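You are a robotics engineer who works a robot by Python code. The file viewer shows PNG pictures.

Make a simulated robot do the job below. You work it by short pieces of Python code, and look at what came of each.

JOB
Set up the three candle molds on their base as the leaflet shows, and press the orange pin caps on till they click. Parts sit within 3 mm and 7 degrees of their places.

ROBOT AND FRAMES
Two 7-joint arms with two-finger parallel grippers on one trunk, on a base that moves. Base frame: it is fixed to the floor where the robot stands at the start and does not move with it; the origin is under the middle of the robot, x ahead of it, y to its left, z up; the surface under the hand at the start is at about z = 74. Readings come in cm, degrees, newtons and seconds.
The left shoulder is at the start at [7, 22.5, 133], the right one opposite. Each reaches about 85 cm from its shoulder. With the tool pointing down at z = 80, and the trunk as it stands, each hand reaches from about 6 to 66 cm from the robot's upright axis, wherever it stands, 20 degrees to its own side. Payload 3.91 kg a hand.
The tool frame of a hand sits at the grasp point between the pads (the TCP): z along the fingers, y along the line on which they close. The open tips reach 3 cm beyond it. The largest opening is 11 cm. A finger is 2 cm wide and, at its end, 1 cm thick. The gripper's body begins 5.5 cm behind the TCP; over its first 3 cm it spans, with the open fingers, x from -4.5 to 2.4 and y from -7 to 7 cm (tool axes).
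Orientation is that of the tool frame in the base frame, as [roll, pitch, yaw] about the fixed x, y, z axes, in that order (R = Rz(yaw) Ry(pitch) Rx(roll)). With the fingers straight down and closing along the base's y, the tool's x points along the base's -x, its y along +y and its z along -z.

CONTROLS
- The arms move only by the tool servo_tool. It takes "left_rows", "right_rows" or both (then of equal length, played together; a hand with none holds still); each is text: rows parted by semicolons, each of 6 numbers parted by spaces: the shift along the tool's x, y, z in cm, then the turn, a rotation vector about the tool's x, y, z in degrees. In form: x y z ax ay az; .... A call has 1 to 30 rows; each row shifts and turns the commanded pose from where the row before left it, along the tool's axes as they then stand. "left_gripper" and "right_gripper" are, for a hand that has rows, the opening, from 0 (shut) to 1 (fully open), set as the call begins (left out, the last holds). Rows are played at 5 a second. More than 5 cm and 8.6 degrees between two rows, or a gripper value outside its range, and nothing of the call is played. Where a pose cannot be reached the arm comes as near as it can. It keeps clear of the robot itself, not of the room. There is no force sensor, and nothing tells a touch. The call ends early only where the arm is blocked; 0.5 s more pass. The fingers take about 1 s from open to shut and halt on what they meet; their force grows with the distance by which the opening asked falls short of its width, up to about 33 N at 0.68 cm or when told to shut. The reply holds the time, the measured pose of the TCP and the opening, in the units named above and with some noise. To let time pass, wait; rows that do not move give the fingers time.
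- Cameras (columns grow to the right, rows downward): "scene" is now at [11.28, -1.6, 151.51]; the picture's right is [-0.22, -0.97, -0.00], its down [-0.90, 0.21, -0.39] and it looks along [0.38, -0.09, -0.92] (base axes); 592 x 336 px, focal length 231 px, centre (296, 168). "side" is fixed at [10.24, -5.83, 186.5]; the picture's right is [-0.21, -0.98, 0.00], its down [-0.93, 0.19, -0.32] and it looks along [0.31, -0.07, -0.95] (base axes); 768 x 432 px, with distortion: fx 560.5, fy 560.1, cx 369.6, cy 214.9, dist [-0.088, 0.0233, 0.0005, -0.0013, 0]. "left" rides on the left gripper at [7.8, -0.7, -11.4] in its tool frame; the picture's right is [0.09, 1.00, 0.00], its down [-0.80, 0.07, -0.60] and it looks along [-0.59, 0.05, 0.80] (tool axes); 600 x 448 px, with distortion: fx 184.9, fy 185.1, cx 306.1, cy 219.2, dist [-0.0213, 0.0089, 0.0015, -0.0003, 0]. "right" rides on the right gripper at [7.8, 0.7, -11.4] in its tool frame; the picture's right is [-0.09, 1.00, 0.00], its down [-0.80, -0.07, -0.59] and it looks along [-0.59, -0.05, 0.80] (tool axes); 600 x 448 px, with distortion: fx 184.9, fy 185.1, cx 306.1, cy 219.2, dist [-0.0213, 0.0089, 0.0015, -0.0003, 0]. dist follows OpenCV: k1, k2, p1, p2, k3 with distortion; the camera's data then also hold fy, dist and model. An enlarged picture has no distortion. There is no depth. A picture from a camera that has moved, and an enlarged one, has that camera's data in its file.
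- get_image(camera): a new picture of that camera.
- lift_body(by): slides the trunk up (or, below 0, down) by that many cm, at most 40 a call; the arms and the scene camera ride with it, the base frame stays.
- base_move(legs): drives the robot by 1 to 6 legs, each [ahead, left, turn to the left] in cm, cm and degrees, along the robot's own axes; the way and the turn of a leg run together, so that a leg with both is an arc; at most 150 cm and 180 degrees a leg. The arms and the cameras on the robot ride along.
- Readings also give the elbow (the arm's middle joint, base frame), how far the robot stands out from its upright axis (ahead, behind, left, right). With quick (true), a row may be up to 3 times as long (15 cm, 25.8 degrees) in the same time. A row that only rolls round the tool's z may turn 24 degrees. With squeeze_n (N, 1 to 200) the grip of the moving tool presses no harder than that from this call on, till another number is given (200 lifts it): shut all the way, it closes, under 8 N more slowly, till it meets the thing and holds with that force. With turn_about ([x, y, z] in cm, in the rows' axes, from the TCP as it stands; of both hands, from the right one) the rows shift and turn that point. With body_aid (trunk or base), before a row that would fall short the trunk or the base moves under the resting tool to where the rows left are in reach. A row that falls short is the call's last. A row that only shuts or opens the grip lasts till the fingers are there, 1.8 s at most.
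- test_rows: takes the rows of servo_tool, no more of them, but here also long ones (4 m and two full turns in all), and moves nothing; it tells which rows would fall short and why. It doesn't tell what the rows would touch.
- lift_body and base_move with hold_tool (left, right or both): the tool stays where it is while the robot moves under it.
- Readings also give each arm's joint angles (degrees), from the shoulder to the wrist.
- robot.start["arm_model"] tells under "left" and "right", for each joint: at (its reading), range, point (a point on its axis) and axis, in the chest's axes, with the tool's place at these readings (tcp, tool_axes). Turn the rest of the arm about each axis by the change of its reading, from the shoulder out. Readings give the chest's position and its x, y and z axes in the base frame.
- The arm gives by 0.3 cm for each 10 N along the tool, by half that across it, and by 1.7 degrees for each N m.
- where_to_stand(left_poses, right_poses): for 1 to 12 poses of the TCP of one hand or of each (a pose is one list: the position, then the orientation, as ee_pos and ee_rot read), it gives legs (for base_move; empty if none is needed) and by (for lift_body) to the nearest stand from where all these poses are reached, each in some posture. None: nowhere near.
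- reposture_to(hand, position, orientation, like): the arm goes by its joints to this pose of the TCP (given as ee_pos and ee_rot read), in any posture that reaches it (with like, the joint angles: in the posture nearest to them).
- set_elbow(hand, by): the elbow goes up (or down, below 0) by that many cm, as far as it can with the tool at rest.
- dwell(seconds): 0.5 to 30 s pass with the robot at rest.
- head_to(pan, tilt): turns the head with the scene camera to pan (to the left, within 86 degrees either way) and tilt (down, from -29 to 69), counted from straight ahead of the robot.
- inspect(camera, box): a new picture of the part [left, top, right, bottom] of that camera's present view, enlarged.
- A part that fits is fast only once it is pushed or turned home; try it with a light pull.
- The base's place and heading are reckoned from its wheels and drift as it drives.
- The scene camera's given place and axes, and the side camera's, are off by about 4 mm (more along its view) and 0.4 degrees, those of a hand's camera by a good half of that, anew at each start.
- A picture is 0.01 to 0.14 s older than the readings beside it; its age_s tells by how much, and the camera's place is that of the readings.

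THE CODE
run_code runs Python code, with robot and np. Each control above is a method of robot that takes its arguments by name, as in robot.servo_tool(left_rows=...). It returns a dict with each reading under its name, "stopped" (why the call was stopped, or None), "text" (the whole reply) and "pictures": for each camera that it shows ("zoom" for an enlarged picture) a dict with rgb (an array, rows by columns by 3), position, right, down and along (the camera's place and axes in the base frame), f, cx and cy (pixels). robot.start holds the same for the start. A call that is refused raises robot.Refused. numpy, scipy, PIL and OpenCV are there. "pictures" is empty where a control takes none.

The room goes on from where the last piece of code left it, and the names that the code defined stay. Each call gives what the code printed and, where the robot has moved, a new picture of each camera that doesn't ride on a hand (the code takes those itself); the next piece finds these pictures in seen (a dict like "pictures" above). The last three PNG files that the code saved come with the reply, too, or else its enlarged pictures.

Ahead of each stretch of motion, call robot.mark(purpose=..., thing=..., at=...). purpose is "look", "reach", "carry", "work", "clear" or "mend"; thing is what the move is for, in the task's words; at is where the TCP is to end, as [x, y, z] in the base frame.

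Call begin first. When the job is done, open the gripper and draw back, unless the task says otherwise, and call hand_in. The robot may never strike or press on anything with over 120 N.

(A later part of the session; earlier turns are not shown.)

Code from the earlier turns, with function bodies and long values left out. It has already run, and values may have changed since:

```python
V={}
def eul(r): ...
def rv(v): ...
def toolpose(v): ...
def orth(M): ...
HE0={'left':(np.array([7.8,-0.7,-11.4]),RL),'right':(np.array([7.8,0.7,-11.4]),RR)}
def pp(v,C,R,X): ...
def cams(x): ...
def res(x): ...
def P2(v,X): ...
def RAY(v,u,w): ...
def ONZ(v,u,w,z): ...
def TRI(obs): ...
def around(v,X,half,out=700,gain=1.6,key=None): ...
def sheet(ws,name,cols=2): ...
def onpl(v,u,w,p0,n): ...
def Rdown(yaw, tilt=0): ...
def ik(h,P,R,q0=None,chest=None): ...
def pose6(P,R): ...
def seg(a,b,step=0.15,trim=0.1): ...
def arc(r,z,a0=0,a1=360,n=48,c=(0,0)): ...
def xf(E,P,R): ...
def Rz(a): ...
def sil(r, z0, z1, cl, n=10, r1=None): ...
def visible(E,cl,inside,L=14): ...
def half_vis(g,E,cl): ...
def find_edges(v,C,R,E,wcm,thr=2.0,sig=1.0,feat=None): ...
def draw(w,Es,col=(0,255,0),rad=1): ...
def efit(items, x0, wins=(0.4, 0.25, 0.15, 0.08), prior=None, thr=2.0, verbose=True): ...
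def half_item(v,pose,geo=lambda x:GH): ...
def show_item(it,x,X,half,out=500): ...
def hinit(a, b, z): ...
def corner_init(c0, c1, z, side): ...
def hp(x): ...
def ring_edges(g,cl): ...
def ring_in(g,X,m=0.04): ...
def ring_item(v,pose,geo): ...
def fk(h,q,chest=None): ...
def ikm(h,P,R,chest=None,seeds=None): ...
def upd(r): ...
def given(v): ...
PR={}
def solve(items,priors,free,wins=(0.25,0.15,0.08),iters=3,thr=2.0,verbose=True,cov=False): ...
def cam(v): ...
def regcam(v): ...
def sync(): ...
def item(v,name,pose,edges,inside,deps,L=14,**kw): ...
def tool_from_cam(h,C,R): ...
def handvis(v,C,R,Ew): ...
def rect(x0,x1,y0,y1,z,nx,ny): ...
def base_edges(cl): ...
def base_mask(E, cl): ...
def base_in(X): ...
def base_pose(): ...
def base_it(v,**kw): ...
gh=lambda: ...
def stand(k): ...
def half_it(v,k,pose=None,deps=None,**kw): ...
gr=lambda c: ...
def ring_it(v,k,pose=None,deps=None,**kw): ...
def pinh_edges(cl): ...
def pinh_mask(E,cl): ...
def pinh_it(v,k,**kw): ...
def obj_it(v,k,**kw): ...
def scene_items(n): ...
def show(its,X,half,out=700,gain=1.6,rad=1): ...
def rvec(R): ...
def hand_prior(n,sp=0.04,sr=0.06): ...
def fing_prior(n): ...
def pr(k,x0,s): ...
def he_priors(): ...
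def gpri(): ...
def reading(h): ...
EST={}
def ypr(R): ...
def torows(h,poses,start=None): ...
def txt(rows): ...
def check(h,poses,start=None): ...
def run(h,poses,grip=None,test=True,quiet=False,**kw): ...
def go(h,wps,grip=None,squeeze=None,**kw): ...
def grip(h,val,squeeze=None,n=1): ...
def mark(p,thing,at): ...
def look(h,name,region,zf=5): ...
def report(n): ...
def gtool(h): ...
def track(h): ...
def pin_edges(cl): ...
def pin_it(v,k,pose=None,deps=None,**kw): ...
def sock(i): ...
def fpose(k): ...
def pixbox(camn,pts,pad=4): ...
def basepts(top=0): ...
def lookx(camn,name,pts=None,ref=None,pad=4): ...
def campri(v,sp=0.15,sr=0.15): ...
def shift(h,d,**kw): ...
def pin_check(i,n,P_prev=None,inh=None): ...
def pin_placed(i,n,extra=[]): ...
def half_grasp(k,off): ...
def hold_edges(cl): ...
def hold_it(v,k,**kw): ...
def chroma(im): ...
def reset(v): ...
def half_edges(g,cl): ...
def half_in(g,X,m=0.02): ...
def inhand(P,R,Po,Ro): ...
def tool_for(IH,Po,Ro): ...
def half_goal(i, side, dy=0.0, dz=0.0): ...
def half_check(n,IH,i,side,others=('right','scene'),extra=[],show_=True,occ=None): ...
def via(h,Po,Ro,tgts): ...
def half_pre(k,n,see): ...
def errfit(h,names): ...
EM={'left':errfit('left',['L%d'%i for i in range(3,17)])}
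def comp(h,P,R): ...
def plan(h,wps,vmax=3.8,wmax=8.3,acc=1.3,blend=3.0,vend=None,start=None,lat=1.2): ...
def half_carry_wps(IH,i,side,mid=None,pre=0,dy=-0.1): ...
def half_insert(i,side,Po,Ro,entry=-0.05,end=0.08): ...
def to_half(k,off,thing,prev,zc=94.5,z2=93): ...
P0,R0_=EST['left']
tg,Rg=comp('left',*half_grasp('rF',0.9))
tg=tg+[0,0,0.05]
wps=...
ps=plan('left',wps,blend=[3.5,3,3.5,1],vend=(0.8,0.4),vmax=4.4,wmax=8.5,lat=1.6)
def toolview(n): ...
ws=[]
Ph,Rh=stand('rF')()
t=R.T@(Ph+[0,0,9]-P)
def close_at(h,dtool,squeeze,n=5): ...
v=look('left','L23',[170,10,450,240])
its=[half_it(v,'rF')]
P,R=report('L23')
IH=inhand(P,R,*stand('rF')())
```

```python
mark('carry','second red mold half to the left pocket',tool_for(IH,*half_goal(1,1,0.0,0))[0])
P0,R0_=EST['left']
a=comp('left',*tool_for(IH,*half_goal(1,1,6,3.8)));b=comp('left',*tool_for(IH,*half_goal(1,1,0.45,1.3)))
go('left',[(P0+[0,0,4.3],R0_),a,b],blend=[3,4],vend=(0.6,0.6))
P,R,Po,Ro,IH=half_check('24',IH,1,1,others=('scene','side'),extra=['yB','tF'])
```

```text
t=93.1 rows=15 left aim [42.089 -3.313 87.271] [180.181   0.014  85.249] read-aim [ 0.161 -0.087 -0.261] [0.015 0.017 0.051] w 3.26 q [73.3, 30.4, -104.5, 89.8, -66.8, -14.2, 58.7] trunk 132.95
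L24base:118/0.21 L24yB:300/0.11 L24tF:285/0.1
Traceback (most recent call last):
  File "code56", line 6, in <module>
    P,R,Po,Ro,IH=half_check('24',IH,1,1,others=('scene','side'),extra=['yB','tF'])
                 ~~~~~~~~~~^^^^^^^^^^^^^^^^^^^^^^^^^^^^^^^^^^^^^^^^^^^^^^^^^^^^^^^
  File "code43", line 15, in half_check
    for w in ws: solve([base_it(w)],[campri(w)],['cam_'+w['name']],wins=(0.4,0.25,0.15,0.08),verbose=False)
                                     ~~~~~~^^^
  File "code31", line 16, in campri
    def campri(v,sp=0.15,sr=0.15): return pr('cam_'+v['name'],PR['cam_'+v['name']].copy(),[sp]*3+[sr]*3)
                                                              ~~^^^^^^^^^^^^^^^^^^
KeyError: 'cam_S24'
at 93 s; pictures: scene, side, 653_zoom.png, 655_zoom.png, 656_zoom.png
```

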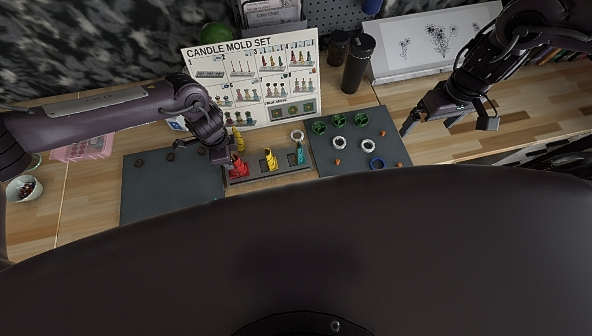

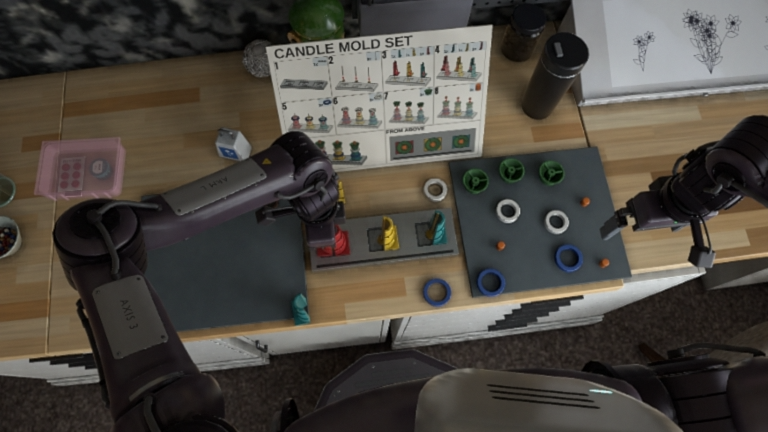

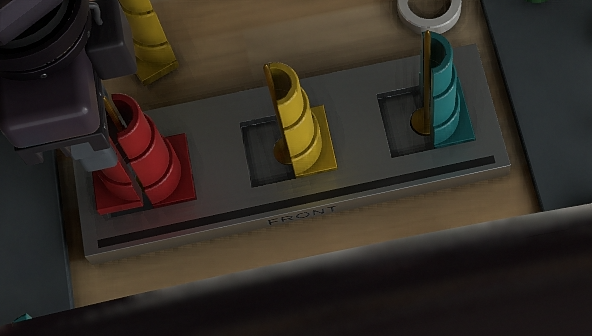

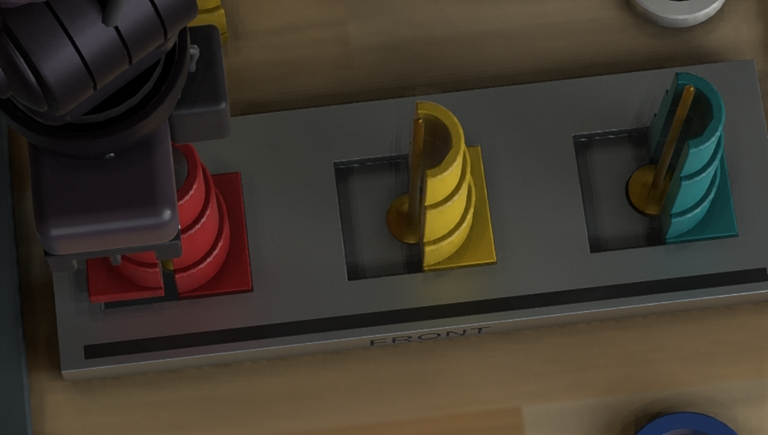

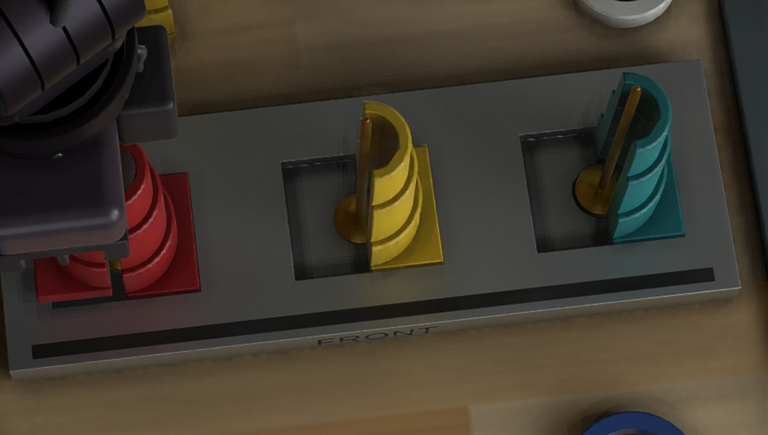

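```python
def base_moved(w):
    b=PR['base'].copy();solve([base_it(w)],[pr('base',b,[1,1,.001,2])],['base'],wins=(0.3,0.15,0.08),verbose=False);d=PR['base']-b;PR['base']=b;print('base shift',d);return d
base_moved(V['S24'])
P,R,Po,Ro,IH=half_check('24',IH,1,1,others=('scene','right'),extra=['yB','tF'])
def seated(k,i,side,ws,name=None):
    Pt,Rt=half_goal(i,side);x0=np.r_[Pt,0,0,ypr(Rt)[2]];PR[k]=x0.copy()
    mk=lambda **kw:[half_it(w,k,fpose(k),[k],occ=lambda X:X[...,2]<75.8,**kw) for w in ws]
    solve(mk(),[pr(k,x0,[.1,.1,.1,1,1,2])],[k],wins=(0.15,0.1,0.06),verbose=False)
    Rb=base_pose()[1];print(k,'offset',Rb.T@(PR[k][:3]-Pt),'tilt/yaw',PR[k][3:]-x0[3:])
for k,i in(('hRr',1),('hRy',0),('hRt',-1)): seated(k,i,-1,[V['S24'],V['C24'],V['R24']])
```

```text
base shift [ 0.     0.002 -0.     0.014]
L24base:119/0.2 L24yB:300/0.11 L24tF:285/0.1
L24 tool [42.334 -3.307 86.902] [180.357  -0.081  85.379] | vs aim [ 0.245  0.005 -0.369] [0.108 0.167 0.129] | vs given [ 0.144  0.064 -0.248  0.111  0.093 -0.009]
L24o:258/0.07 C24o:268/0.35 R24o:128/0.18
half - seat (base axes) [0.103 0.528 1.134] rot [ 0.207  0.226 -0.075] | slip [ 0.004 -0.012  0.017] [0.05  0.114 0.204]
hRr offset [ 0.05 -0.04  0.04] tilt/yaw [ 0.033  0.045 -0.316]
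hRy offset [ 0.006 -0.069  0.028] tilt/yaw [-0.021  0.008 -0.033]
hRt offset [ 0.018 -0.041  0.038] tilt/yaw [ 0.059 -0.037 -0.09 ]
at 93 s; pictures: a.png
```

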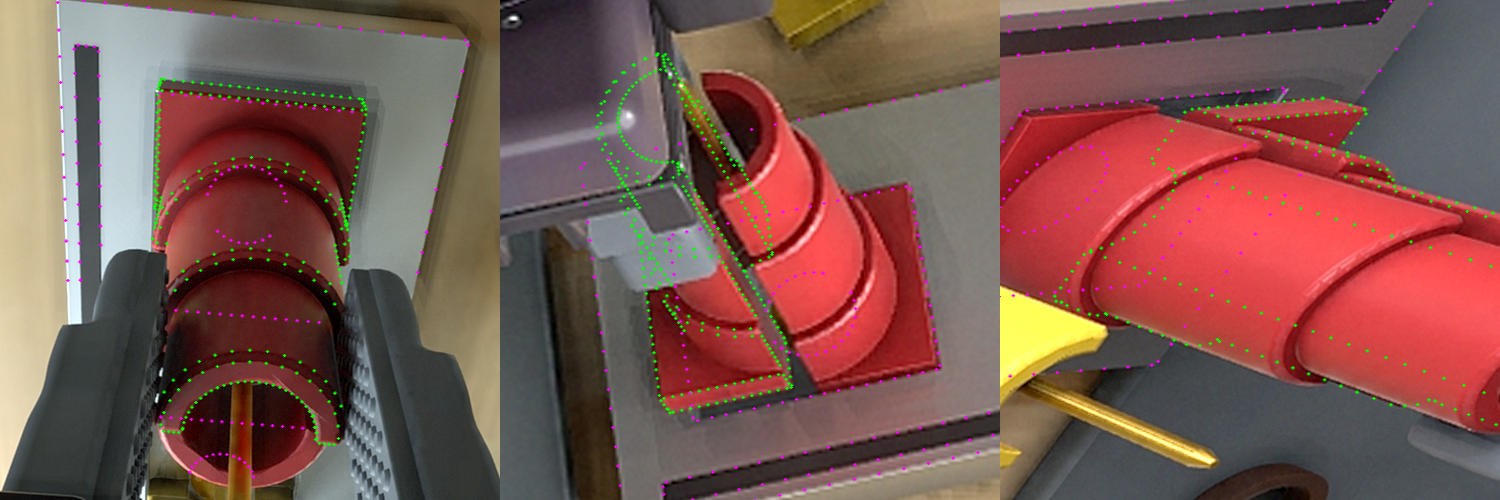

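```python
def half_insert2(i,Po,Ro,y=0.0):
    z=(Po-sock(i))[2];Rb=base_pose()[1];e=Rb.T@(Po-sock(i));b=Rb@[-np.clip(e[0],-.02,.02),0,0]
    tg=[half_goal(i,1,y+0.4*(e[1]-y),z-0.03),half_goal(i,1,y,max(z-0.1,1.0)),half_goal(i,1,y,0.85),half_goal(i,1,y,0.55),half_goal(i,1,y,0.2),half_goal(i,1,y,-0.03)]
    run('left',via('left',Po,Ro,[(p+b,r_) for p,r_ in tg]))
half_insert2(1,Po,Ro,0.0)
P,R,Po,Ro,IH=half_check('25',IH,1,1,others=('scene',),extra=['yB','tF'])
```

```text
t=94.6 rows=6 left aim [41.88  -3.784 86.103] [179.956   0.221  85.324] read-aim [ 0.24  -0.046 -0.143] [0.124 0.035 0.176] w 3.26 q [72.0, 29.3, -104.9, 88.6, -65.5, -15.3, 58.5] trunk 132.96
L25base:144/0.23 L25yB:291/0.1 L25tF:280/0.09
L25 tool [42.104 -3.794 85.791] [179.908   0.03   85.441] | vs aim [ 0.223 -0.01  -0.312] [ 0.186 -0.063  0.117] | vs given [ 0.259  0.025 -0.288 -0.046  0.047  0.153]
L25o:255/0.08 C25o:237/0.57
half - seat (base axes) [0.002 0.04  0.11 ] rot [ 0.05  -0.259  0.886] | slip [ 0.037  0.003 -0.085] [-0.037 -0.049 -0.898]
at 95 s; pictures: scene, side, a.png
```

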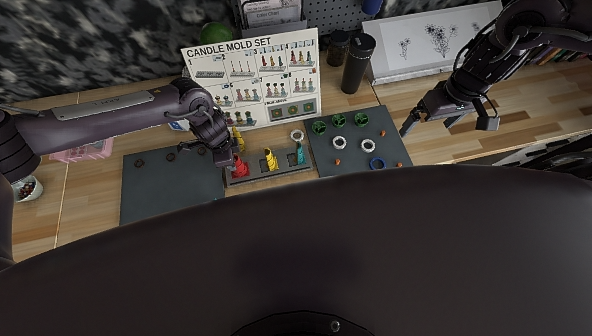

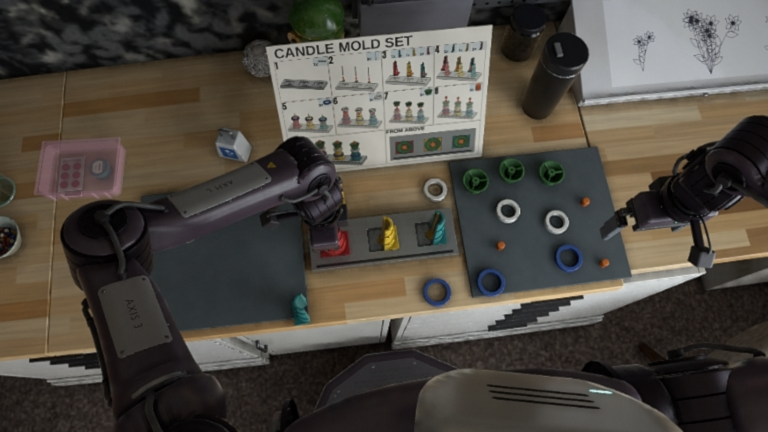

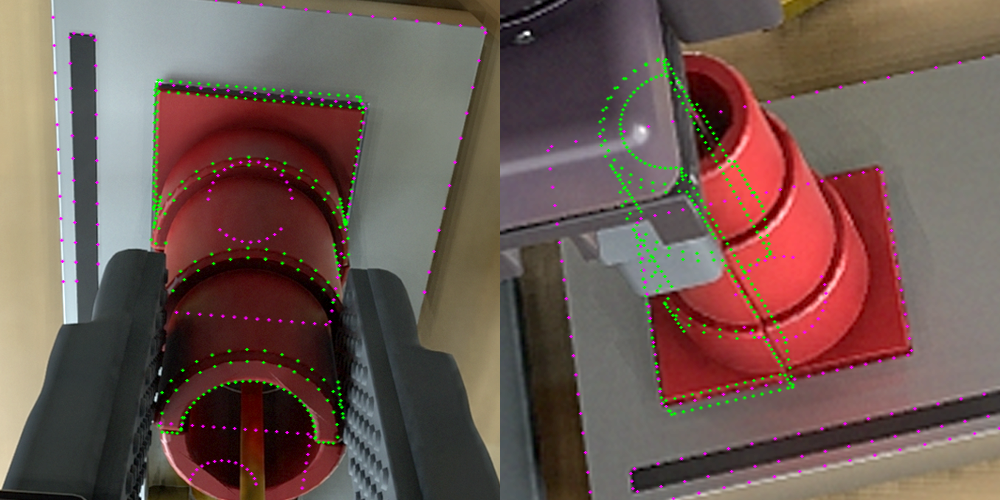

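```python
EM['left']=errfit('left',['L%d'%i for i in range(10,26)])
to_half('yB',0.88,'second yellow mold half','second red mold half',zc=94.2,z2=93)
P,R=half_pre('yB','26','base p1')
vc=lookx('scene','C26',np.r_[basepts(),basepts()+[0,0,13]]);vs=lookx('side','S26',np.r_[basepts(),basepts()+[0,0,13]]);vr=lookx('right','R26',np.r_[basepts(),basepts()+[0,0,13]])
for w in(vc,vr): solve([base_it(w)],[campri(w)],['cam_'+w['name']],wins=(0.4,0.25,0.15,0.08),verbose=False)
sync();sheet([around(w,sock(1)+[0,0,5],7,500,2) for w in(vc,vs,vr)],'b.png',3)
```

```text
err model [ 0.158 -0.062 -0.27   0.036 -0.022] res [0.065 0.061 0.091]
t=95.4 rows=1 left aim [41.88  -3.784 86.103] [179.956   0.221  85.324] read-aim [ 0.15  -0.126 -0.093] [0.224 0.027 0.176] w 5.55 q [72.1, 29.1, -104.8, 88.6, -65.6, -15.2, 58.6] trunk 132.95
t=98.7 rows=14 left aim [52.878 -7.156 84.934] [180.      0.    106.804] read-aim [ 0.012  0.016 -0.074] [-0.067 -0.125  0.196] w 5.55 q [72.2, 10.8, -104.6, 51.8, -65.0, -3.0, 64.5] trunk 133.13
L26yB:331/0.12 L26base:230/0.22 L26p1:21/0.09
L26 tool [53.037 -7.189 84.691] [180.108   0.165 106.831] | vs aim [ 0.16  -0.033 -0.243] [-0.189  0.056  0.027] | vs given [ 0.047  0.085 -0.117 -0.209  0.058 -0.094]
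half top in tool [-0.866 -0.029  1.949] yaw diff 0.027069446205871373 tips above step 0.49687477490519694
at 99 s; pictures: scene, side, a.png, b.png
```

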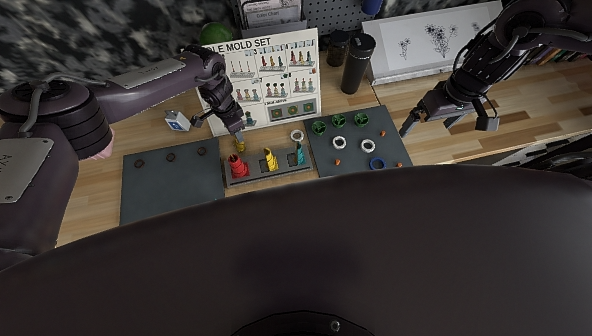

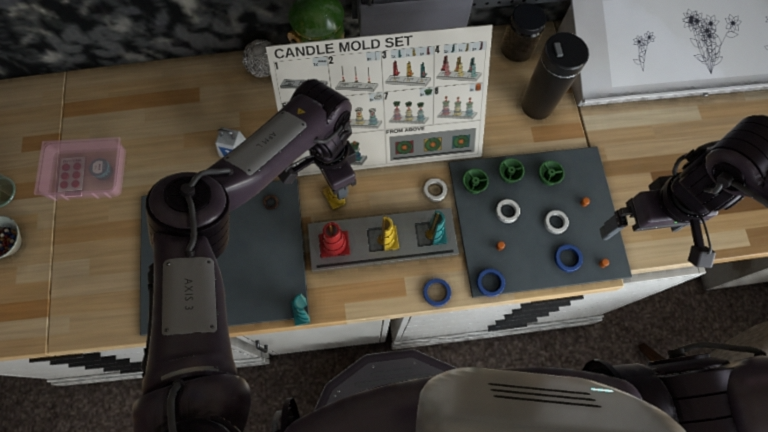

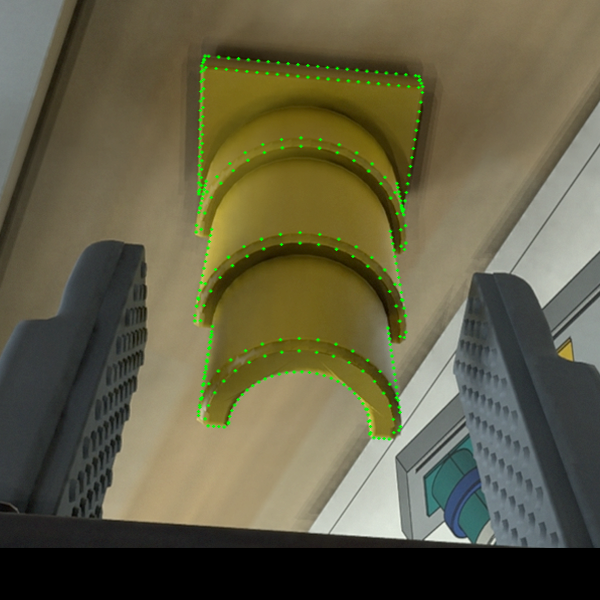

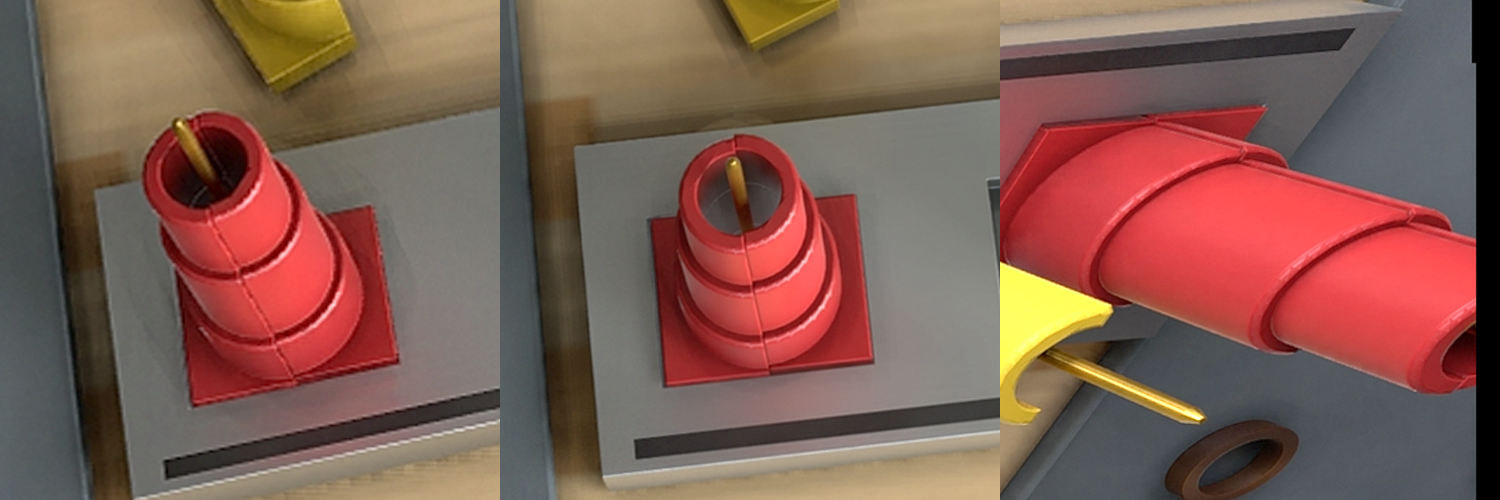

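```python
grip('left',0.0,squeeze=20)
IH=inhand(P,R,*stand('yB')())
mark('carry','second yellow mold half to the middle pocket',tool_for(IH,*half_goal(0,1,0.0,0))[0])
P0,R0_=EST['left'];Rb=base_pose()[1]
pa,ra=half_goal(0,1,2.0,3.0);a=comp('left',*tool_for(IH,pa+Rb@[1.5,0,0],ra));b=comp('left',*tool_for(IH,*half_goal(0,1,0.45,1.3)))
ps=plan('left',[(P0+[0,0,4.6],R0_),a,b],blend=[3,2],vend=(0.6,0.6))
print(np.array([np.r_[Rb.T@(p+r_@IH[0]-sock(0)),ypr(r_)[2]] for p,r_ in ps]).round(1))
run('left',ps)
P,R,Po,Ro,IH=half_check('27',IH,0,1,others=('scene',),extra=['tF','w1'])
```

```text
t=100.2 rows=1 left aim [52.878 -7.156 84.934] [180.      0.    106.804] read-aim [-0.018 -0.014 -0.094] [ 0.058 -0.191  0.196] w 3.23 q [72.2, 10.8, -104.6, 52.0, -65.0, -3.4, 64.7] trunk 133.13
[[ 11.3   7.8  -0.4 106.8]
 [ 11.2   7.7   1.5 106.8]
 [ 10.7   7.4   2.8 106.8]
 [  9.8   6.9   3.3 103.8]
 [  7.8   5.7   3.5  99.2]
 [  4.8   4.    3.4  92.7]
 [  2.3   2.5   3.2  87. ]
 [  0.7   1.3   2.4  85.2]
 [  0.1   0.7   1.9  85.2]
 [ -0.1   0.5   1.6  85.2]]
t=102.7 rows=10 left aim [ 41.215 -13.42   87.544] [180.108   0.165  85.164] read-aim [ 0.135 -0.03  -0.254] [-0.027  0.094  0.136] w 3.23 q [74.0, 13.1, -105.2, 80.4, -68.6, -12.2, 67.3] trunk 132.94
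L27base:194/0.14 L27tF:0/0 L27w1:8/0.1
L27 tool [ 41.403 -13.448  87.193] [180.022   0.344  85.31 ] | vs aim [ 0.187 -0.028 -0.352] [-0.186 -0.071  0.147] | vs given [ 0.178  0.147 -0.161 -0.17  -0.09   0.056]
L27o:261/0.06 C27o:251/0.28
half - seat (base axes) [0.057 0.376 1.329] rot [-0.365  0.095  0.626] | slip [-0.04  -0.01  -0.107] [ 0.18  -0.186 -0.48 ]
at 103 s; pictures: scene, side, a.png
```

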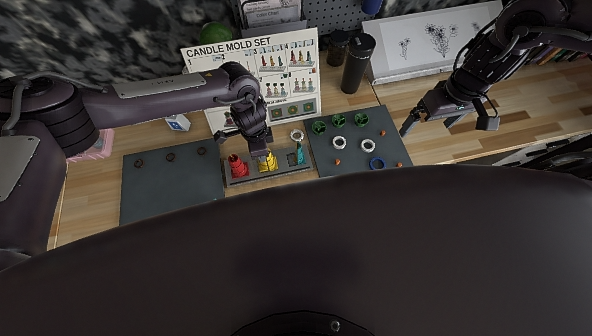

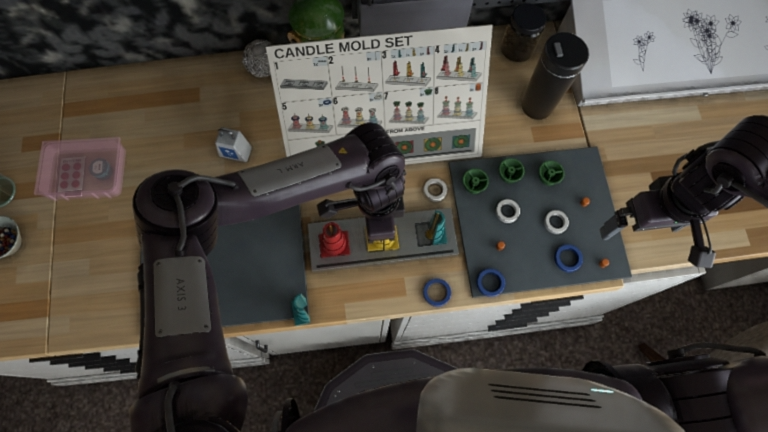

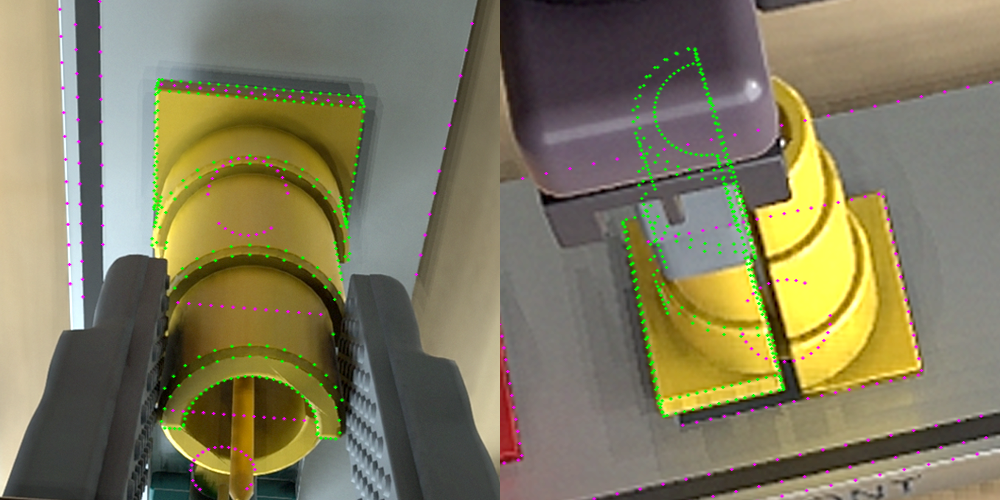

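```python
def half_insert2(i,Po,Ro,y=0.0,bx=0.0):
    z=(Po-sock(i))[2];Rb=base_pose()[1];e=Rb.T@(Po-sock(i));b=Rb@[bx,0,0]
    tg=[half_goal(i,1,y+0.4*(e[1]-y),z-0.05),half_goal(i,1,y,max(z-0.2,1.0)),half_goal(i,1,y,0.85),half_goal(i,1,y,0.55),half_goal(i,1,y,0.2),half_goal(i,1,y,-0.04)]
    run('left',via('left',Po,Ro,[(p+b,r_) for p,r_ in tg]))
half_insert2(0,Po,Ro,0.01)
P,R,Po,Ro,IH=half_check('28',IH,0,1,others=('scene',),extra=[])
```

```text
t=104.0 rows=6 left aim [ 41.114 -13.848  86.181] [180.015  -0.2    84.538] read-aim [ 0.206 -0.022 -0.061] [ 0.098 -0.024  0.262] w 3.23 q [72.8, 11.3, -106.0, 77.8, -67.7, -12.7, 66.2] trunk 132.94
L28base:180/0.08
L28 tool [ 41.328 -13.896  85.919] [179.957  -0.332  84.805] | vs aim [ 0.214 -0.048 -0.262] [ 0.126 -0.07   0.267] | vs given [ 0.09   0.033 -0.182 -0.032 -0.143 -0.007]
L28o:241/0.08 C28o:232/0.46
half - seat (base axes) [0.02  0.08  0.018] rot [0.567 0.07  0.052] | slip [ 0.029 -0.005  0.027] [0.044 0.256 0.07 ]
at 104 s; pictures: scene, side, a.png
```

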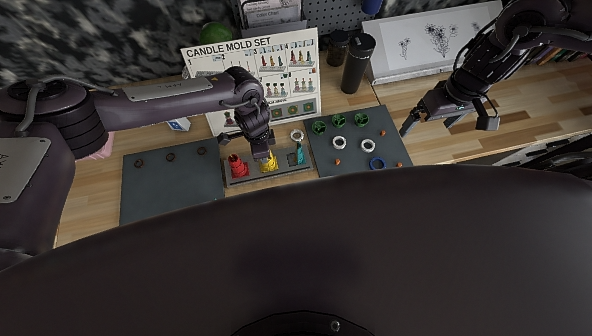

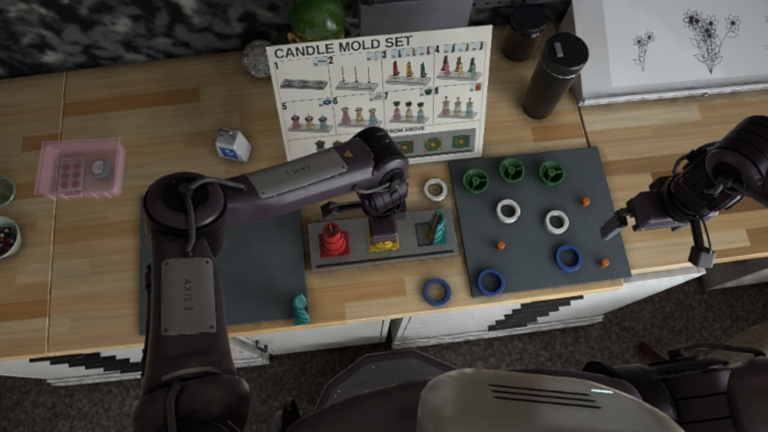

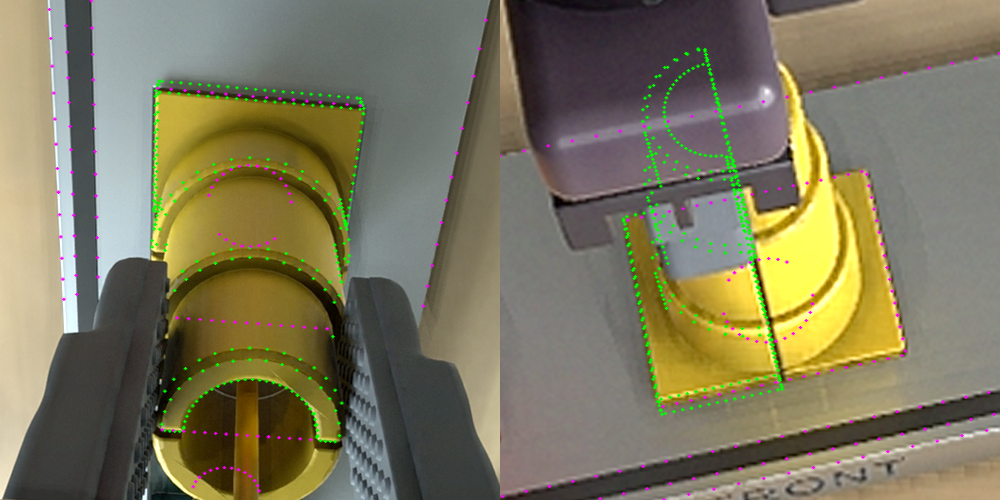

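```python
mark('work','second yellow mold half against its mate',EST['left'][0]+[0,-0.1,0])
run('left',via('left',Po,Ro,[half_goal(0,1,0.02,0.05),half_goal(0,1,-0.04,0.03)]))
P,R,Po,Ro,IH=half_check('29',IH,0,1,others=('scene',),extra=[],show_=False)
to_half('tF',0.88,'second teal mold half','second yellow mold half',zc=94.2,z2=93)
P,R=half_pre('tF','30','base')
def still(n,i=None):
    pts=np.r_[basepts(),basepts()+[0,0,13]];ws=[lookx('scene','C'+n,pts),lookx('side','S'+n,pts),lookx('right','R'+n,pts)]
    for w in(ws[0],ws[2]): solve([base_it(w)],[campri(w)],['cam_'+w['name']],wins=(0.4,0.25,0.15,0.08),verbose=False)
    sync()
    if i is not None: sheet([around(w,sock(i)+[0,0,5],7,500,2) for w in ws],'b.png',3)
    return ws
ws=still('30',0)
```

```text
t=104.6 rows=2 left aim [ 41.08  -13.855  86.184] [179.939   0.366  84.486] read-aim [ 0.21   0.005 -0.074] [ 0.063 -0.045  0.314] w 3.23 q [72.7, 11.8, -105.9, 78.4, -67.1, -12.9, 66.1] trunk 132.94
L29base:158/0.15
L29 tool [ 41.316 -13.713  86.062] [179.962   0.948  84.59 ] | vs aim [ 0.235  0.142 -0.123] [-0.576  0.078  0.104] | vs given [ 0.156  0.26  -0.143 -0.835  0.202 -0.207]
L29o:248/0.08 C29o:228/0.48
half - seat (base axes) [-0.011  0.023  0.132] rot [-0.529  0.089 -0.142] | slip [0.005 0.003 0.049] [ 0.006  0.183 -0.022]
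t=105.4 rows=1 left aim [ 41.08  -13.855  86.184] [179.939   0.366  84.486] read-aim [ 0.13  -0.105 -0.204] [ 0.162 -0.055  0.314] w 5.51 q [72.6, 11.7, -106.0, 78.4, -67.1, -13.0, 66.2] trunk 132.93
t=108.7 rows=15 left aim [29.734  3.692 85.716] [180.      0.     90.647] read-aim [ 0.036 -0.102 -0.176] [-0.001  0.1    0.253] w 5.51 q [69.9, 48.1, -113.5, 114.7, -58.8, -27.6, 67.5] trunk 133.23
L30tF:344/0.08 L30base:65/0.1
L30 tool [29.762  3.64  85.389] [180.067  -0.086  90.796] | vs aim [ 0.028 -0.051 -0.328] [0.085 0.068 0.149] | vs given [ 0.14   0.149 -0.192  0.085  0.081 -0.083]
half top in tool [-0.859  0.108  1.861] yaw diff 0.14847121526891272 tips above step 0.41268994721145
at 109 s; pictures: scene, side, a.png, b.png
```

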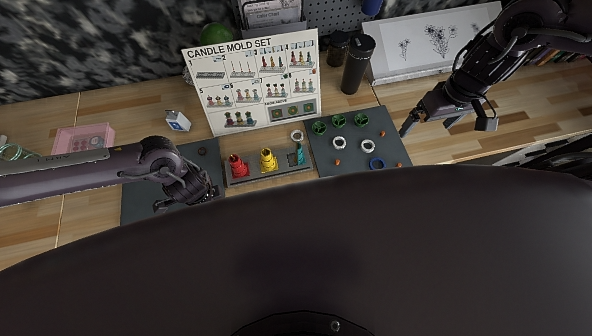

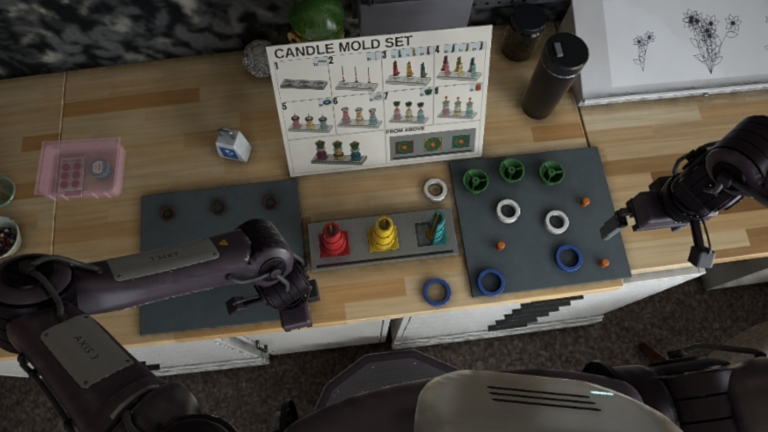

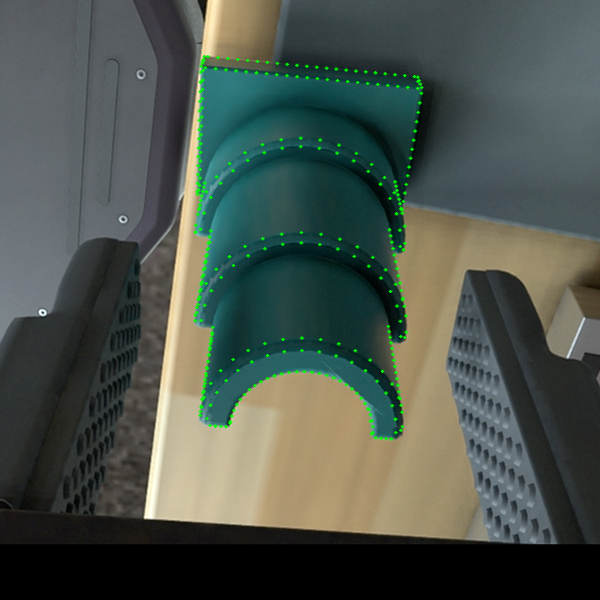

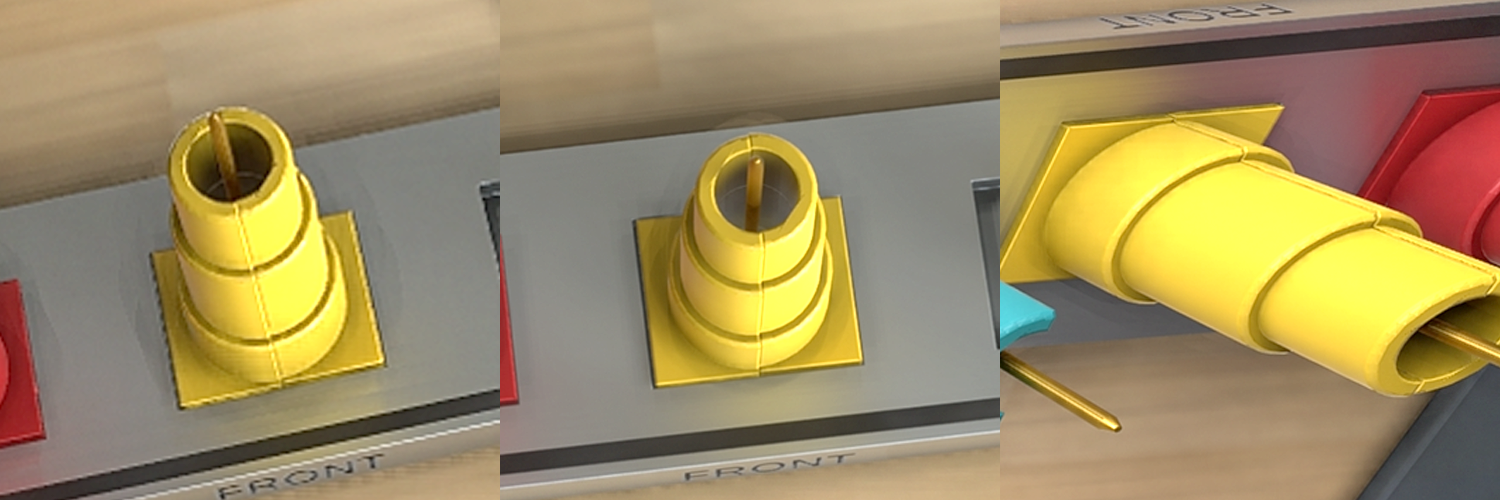

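```python
t=R.T@(stand('tF')()[0]+[0,0,9]-P)
close_at('left',[0,t[1],0],20,6)
IH=inhand(P+R@[0,t[1],0],R,*stand('tF')())
mark('carry','second teal mold half to the right pocket',tool_for(IH,*half_goal(-1,1,0.0,0))[0])
P0,R0_=EST['left'];Rb=base_pose()[1]
def hw(i,x,dy,dz): p,r_=half_goal(i,1,dy,dz);return comp('left',*tool_for(IH,p+Rb@[x,0,0],r_))
ps=plan('left',[(P0+[0,0,3.8],R0_),hw(-1,-8.5,4.5,3.3),hw(-1,-1.5,1.9,2.8),hw(-1,0,0.45,1.3)],blend=[3,4,2],vend=(0.6,0.6))
print(np.array([np.r_[Rb.T@(p+r_@IH[0]-sock(-1)),ypr(r_)[2]] for p,r_ in ps]).round(1))
run('left',ps)
def reset(v):
    h=v['cam'];P,R=v['aim'];d=PR['he_'+h];x=EM.get(h,np.zeros(5));P=P+x[:3]+R[:,:2]@x[3:]
    v['C']=P+R@(HE0[h][0]+d[:3]);v['R']=given(v)[1]@rv(d[3:]);regcam(v)
def campri(v,sp=0.15,sr=0.15): return pr('cam_'+v['name'],PR['cam_'+v['name']].copy(),[sp]*3+[min(sr,0.08) if v['cam'] in('left','right') else sr]*3)
P,R,Po,Ro,IH=half_check('31',IH,-1,1,others=('scene','right'),extra=['w1','b1'])
```

```text
t=110.5 rows=6 left aim [29.842  3.693 85.716] [180.      0.     90.647] read-aim [-0.032 -0.083 -0.126] [ 0.101 -0.099  0.253] w 3.22 q [70.0, 47.8, -113.3, 114.4, -59.1, -27.6, 67.6] trunk 133.23
[[-12.8  26.6   0.5  90.6]
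 [-12.7  26.3   2.1  90.6]
 [-12.6  25.3   3.3  90.4]
 [-12.2  23.3   3.6  89.9]
 [-11.6  20.2   3.6  89.1]
 [-10.9  16.7   3.6  88.3]
 [-10.3  13.2   3.6  87.4]
 [ -9.6   9.6   3.6  86.5]
 [ -8.9   6.7   3.6  85.8]
 [ -7.5   4.6   3.5  85.3]
 [ -5.1   3.2   3.3  85.3]
 [ -2.6   2.2   3.1  85.3]
 [ -1.    1.2   2.3  85.3]
 [ -0.4   0.7   1.8  85.3]
 [ -0.1   0.5   1.6  85.3]]
t=114.9 rows=15 left aim [ 40.335 -23.395  87.46 ] [180.067  -0.086  85.285] read-aim [ 0.065 -0.055 -0.04 ] [-0.183  0.048  0.215] w 3.22 q [75.0, -6.4, -108.8, 63.8, -67.9, -6.2, 71.9] trunk 132.92
L31base:165/0.07 L31w1:160/0.11 L31b1:167/0.16
L31 tool [ 40.53  -23.467  87.182] [180.133   0.072  85.499] | vs aim [ 0.196 -0.071 -0.278] [-0.152  0.078  0.213] | vs given [ 0.123  0.07  -0.242 -0.033  0.111  0.092]
L31o:260/0.1 C31o:215/0.34 R31o:233/0.2
half - seat (base axes) [0.03  0.369 1.38 ] rot [-0.406  0.081  1.243] | slip [-0.009 -0.022 -0.085] [ 0.017 -0.25  -1.029]
at 115 s; pictures: scene, side, a.png
```

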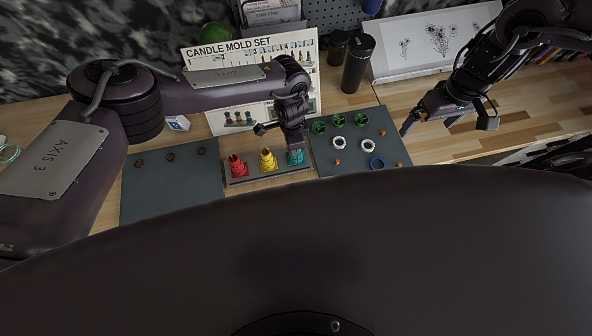

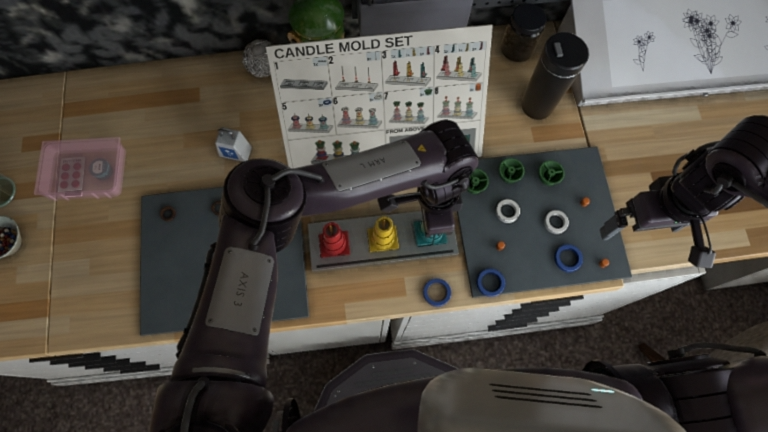

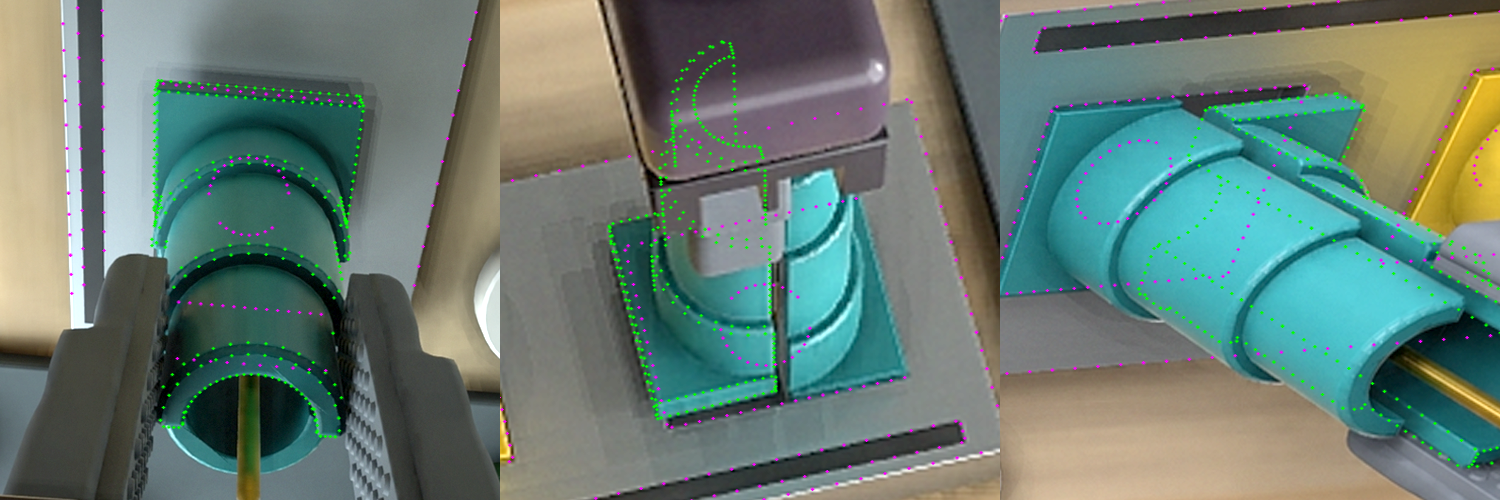

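```python
Ro2=rv([0.2,0,0])@Ro
half_insert2(-1,Po,Ro2,-0.03,0.0)
P,R,Po,Ro,IH=half_check('32',IH,-1,1,others=('scene','right'),extra=['w1','b1'])
```

```text
t=116.5 rows=6 left aim [ 40.27  -23.826  86.043] [179.973  -0.293  84.043] read-aim [ 0.24  -0.084 -0.053] [0.02  0.126 0.158] w 3.22 q [73.6, -8.6, -110.1, 59.8, -66.9, -5.7, 69.3] trunk 133.06
L32base:163/0.08 L32w1:163/0.12 L32b1:167/0.17
L32 tool [ 40.549 -23.888  85.879] [180.185  -0.321  84.209] | vs aim [ 0.279 -0.062 -0.164] [0.049 0.208 0.167] | vs given [ 0.124  0.027 -0.233  0.058  0.092  0.016]
L32o:249/0.06 C32o:210/0.47 R32o:230/0.35
half - seat (base axes) [0.058 0.05  0.036] rot [ 0.262  0.164 -0.217] | slip [0.024 0.003 0.035] [0.035 0.273 0.171]
at 116 s; pictures: scene, side, a.png
```

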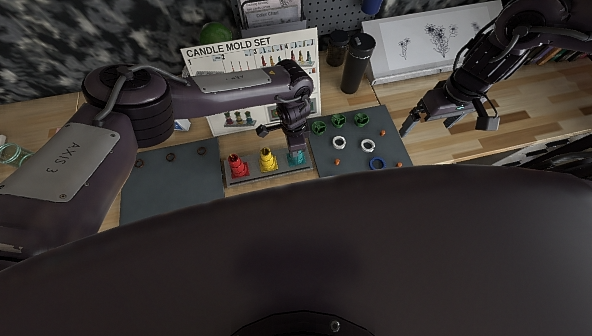

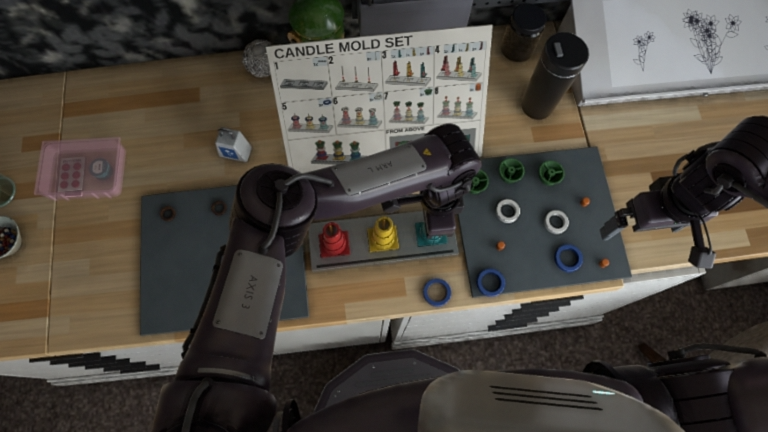

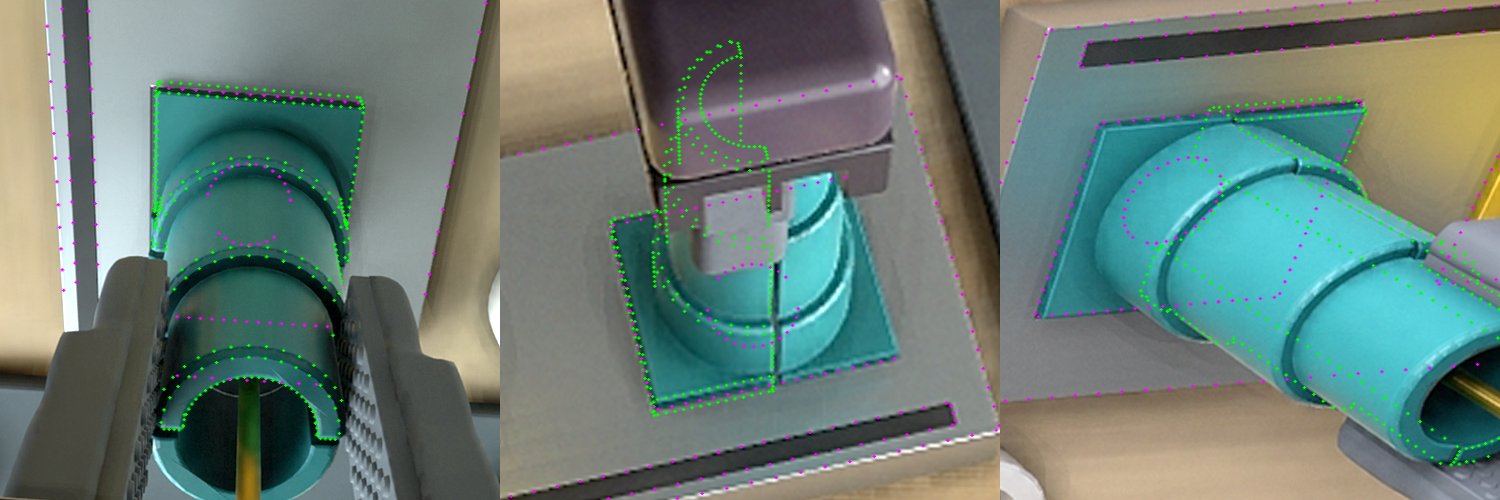

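```python
mark('work','second teal mold half against its mate',EST['left'][0]+[0,-0.1,0])
P0,R0_=EST['left'];run('left',[(P0+Rb@[-0.03,-0.06,0.02],R0_),(P0+Rb@[-0.05,-0.11,0.02],R0_)])
park=np.array([41,21,103.])
mark('clear','second teal mold half',park)
grip('left',0.5)
P0,R0_=EST['left']
go('left',[(np.r_[P0[:2],97],R0_),(park,Rdown(172))],blend=4)
def still(n,i=None,hand='left'):
    pts=np.r_[basepts(),basepts()+[0,0,14]];ws=[lookx('scene','C'+n,pts),lookx('side','S'+n,pts),lookx(hand,hand[0].upper()+n,pts)]
    for w in(ws[0],ws[2]): solve([base_it(w)],[campri(w,.25)],['cam_'+w['name']],wins=(0.5,0.4,0.25,0.15,0.08),verbose=False)
    sync()
    if i is not None: sheet([around(w,sock(i)+[0,0,6],7.5,500,2) for w in ws],'b.png',3)
    return ws
ws=still('33',-1);base_moved(ws[1])
vr=lookx('right','R33',np.r_[basepts(),basepts()+[0,0,14]]);solve([base_it(vr)],[campri(vr)],['cam_R33'],wins=(0.4,0.25,0.15,0.08),verbose=False);sync()
for c,i in(('r',1),('y',0),('t',-1)):
    seated('hR'+c,i,-1,[ws[0],ws[1],vr]);seated('hL'+c,i,1,ws)
sheet([around(ws[2],sock(0)+[0,0,6],24,900,2)],'a.png',1)
```

```text
t=116.9 rows=2 left aim [ 40.211 -23.932  86.063] [179.973  -0.293  84.043] read-aim [ 0.289  0.012 -0.073] [0.109 0.016 0.357] w 3.22 q [73.6, -8.6, -110.1, 60.0, -67.0, -5.9, 69.5] trunk 133.0
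t=117.7 rows=1 left aim [ 40.211 -23.932  86.063] [179.973  -0.293  84.043] read-aim [ 0.209 -0.018 -0.053] [0.208 0.006 0.357] w 5.55 q [73.5, -8.8, -110.2, 59.8, -67.0, -5.9, 69.6] trunk 133.0
t=122.7 rows=20 left aim [ 41.  21. 103.] [180.   0. 172.] read-aim [-0.05 -0.11 -0.44] [-0.226 -0.17  -0.   ] w 5.55 q [103.1, 74.8, -112.5, 110.9, -79.2, -0.3, 122.2] trunk 133.13
base shift [ 0.001  0.005 -0.     0.008]
hRr offset [ 0.046 -0.061  0.048] tilt/yaw [-0.025  0.038 -0.761]
hLr offset [-0.02  -0.001  0.03 ] tilt/yaw [ 0.363 -0.22   0.225]
hRy offset [ 0.002 -0.046  0.061] tilt/yaw [-0.022  0.087 -0.436]
hLy offset [-0.031 -0.002  0.026] tilt/yaw [ 0.331 -0.091  0.24 ]
hRt offset [-0.006 -0.003  0.075] tilt/yaw [ 0.019 -0.224 -1.06 ]
hLt offset [0.04  0.045 0.032] tilt/yaw [ 0.251 -0.067  0.006]
at 123 s; pictures: scene, side, b.png, a.png
```

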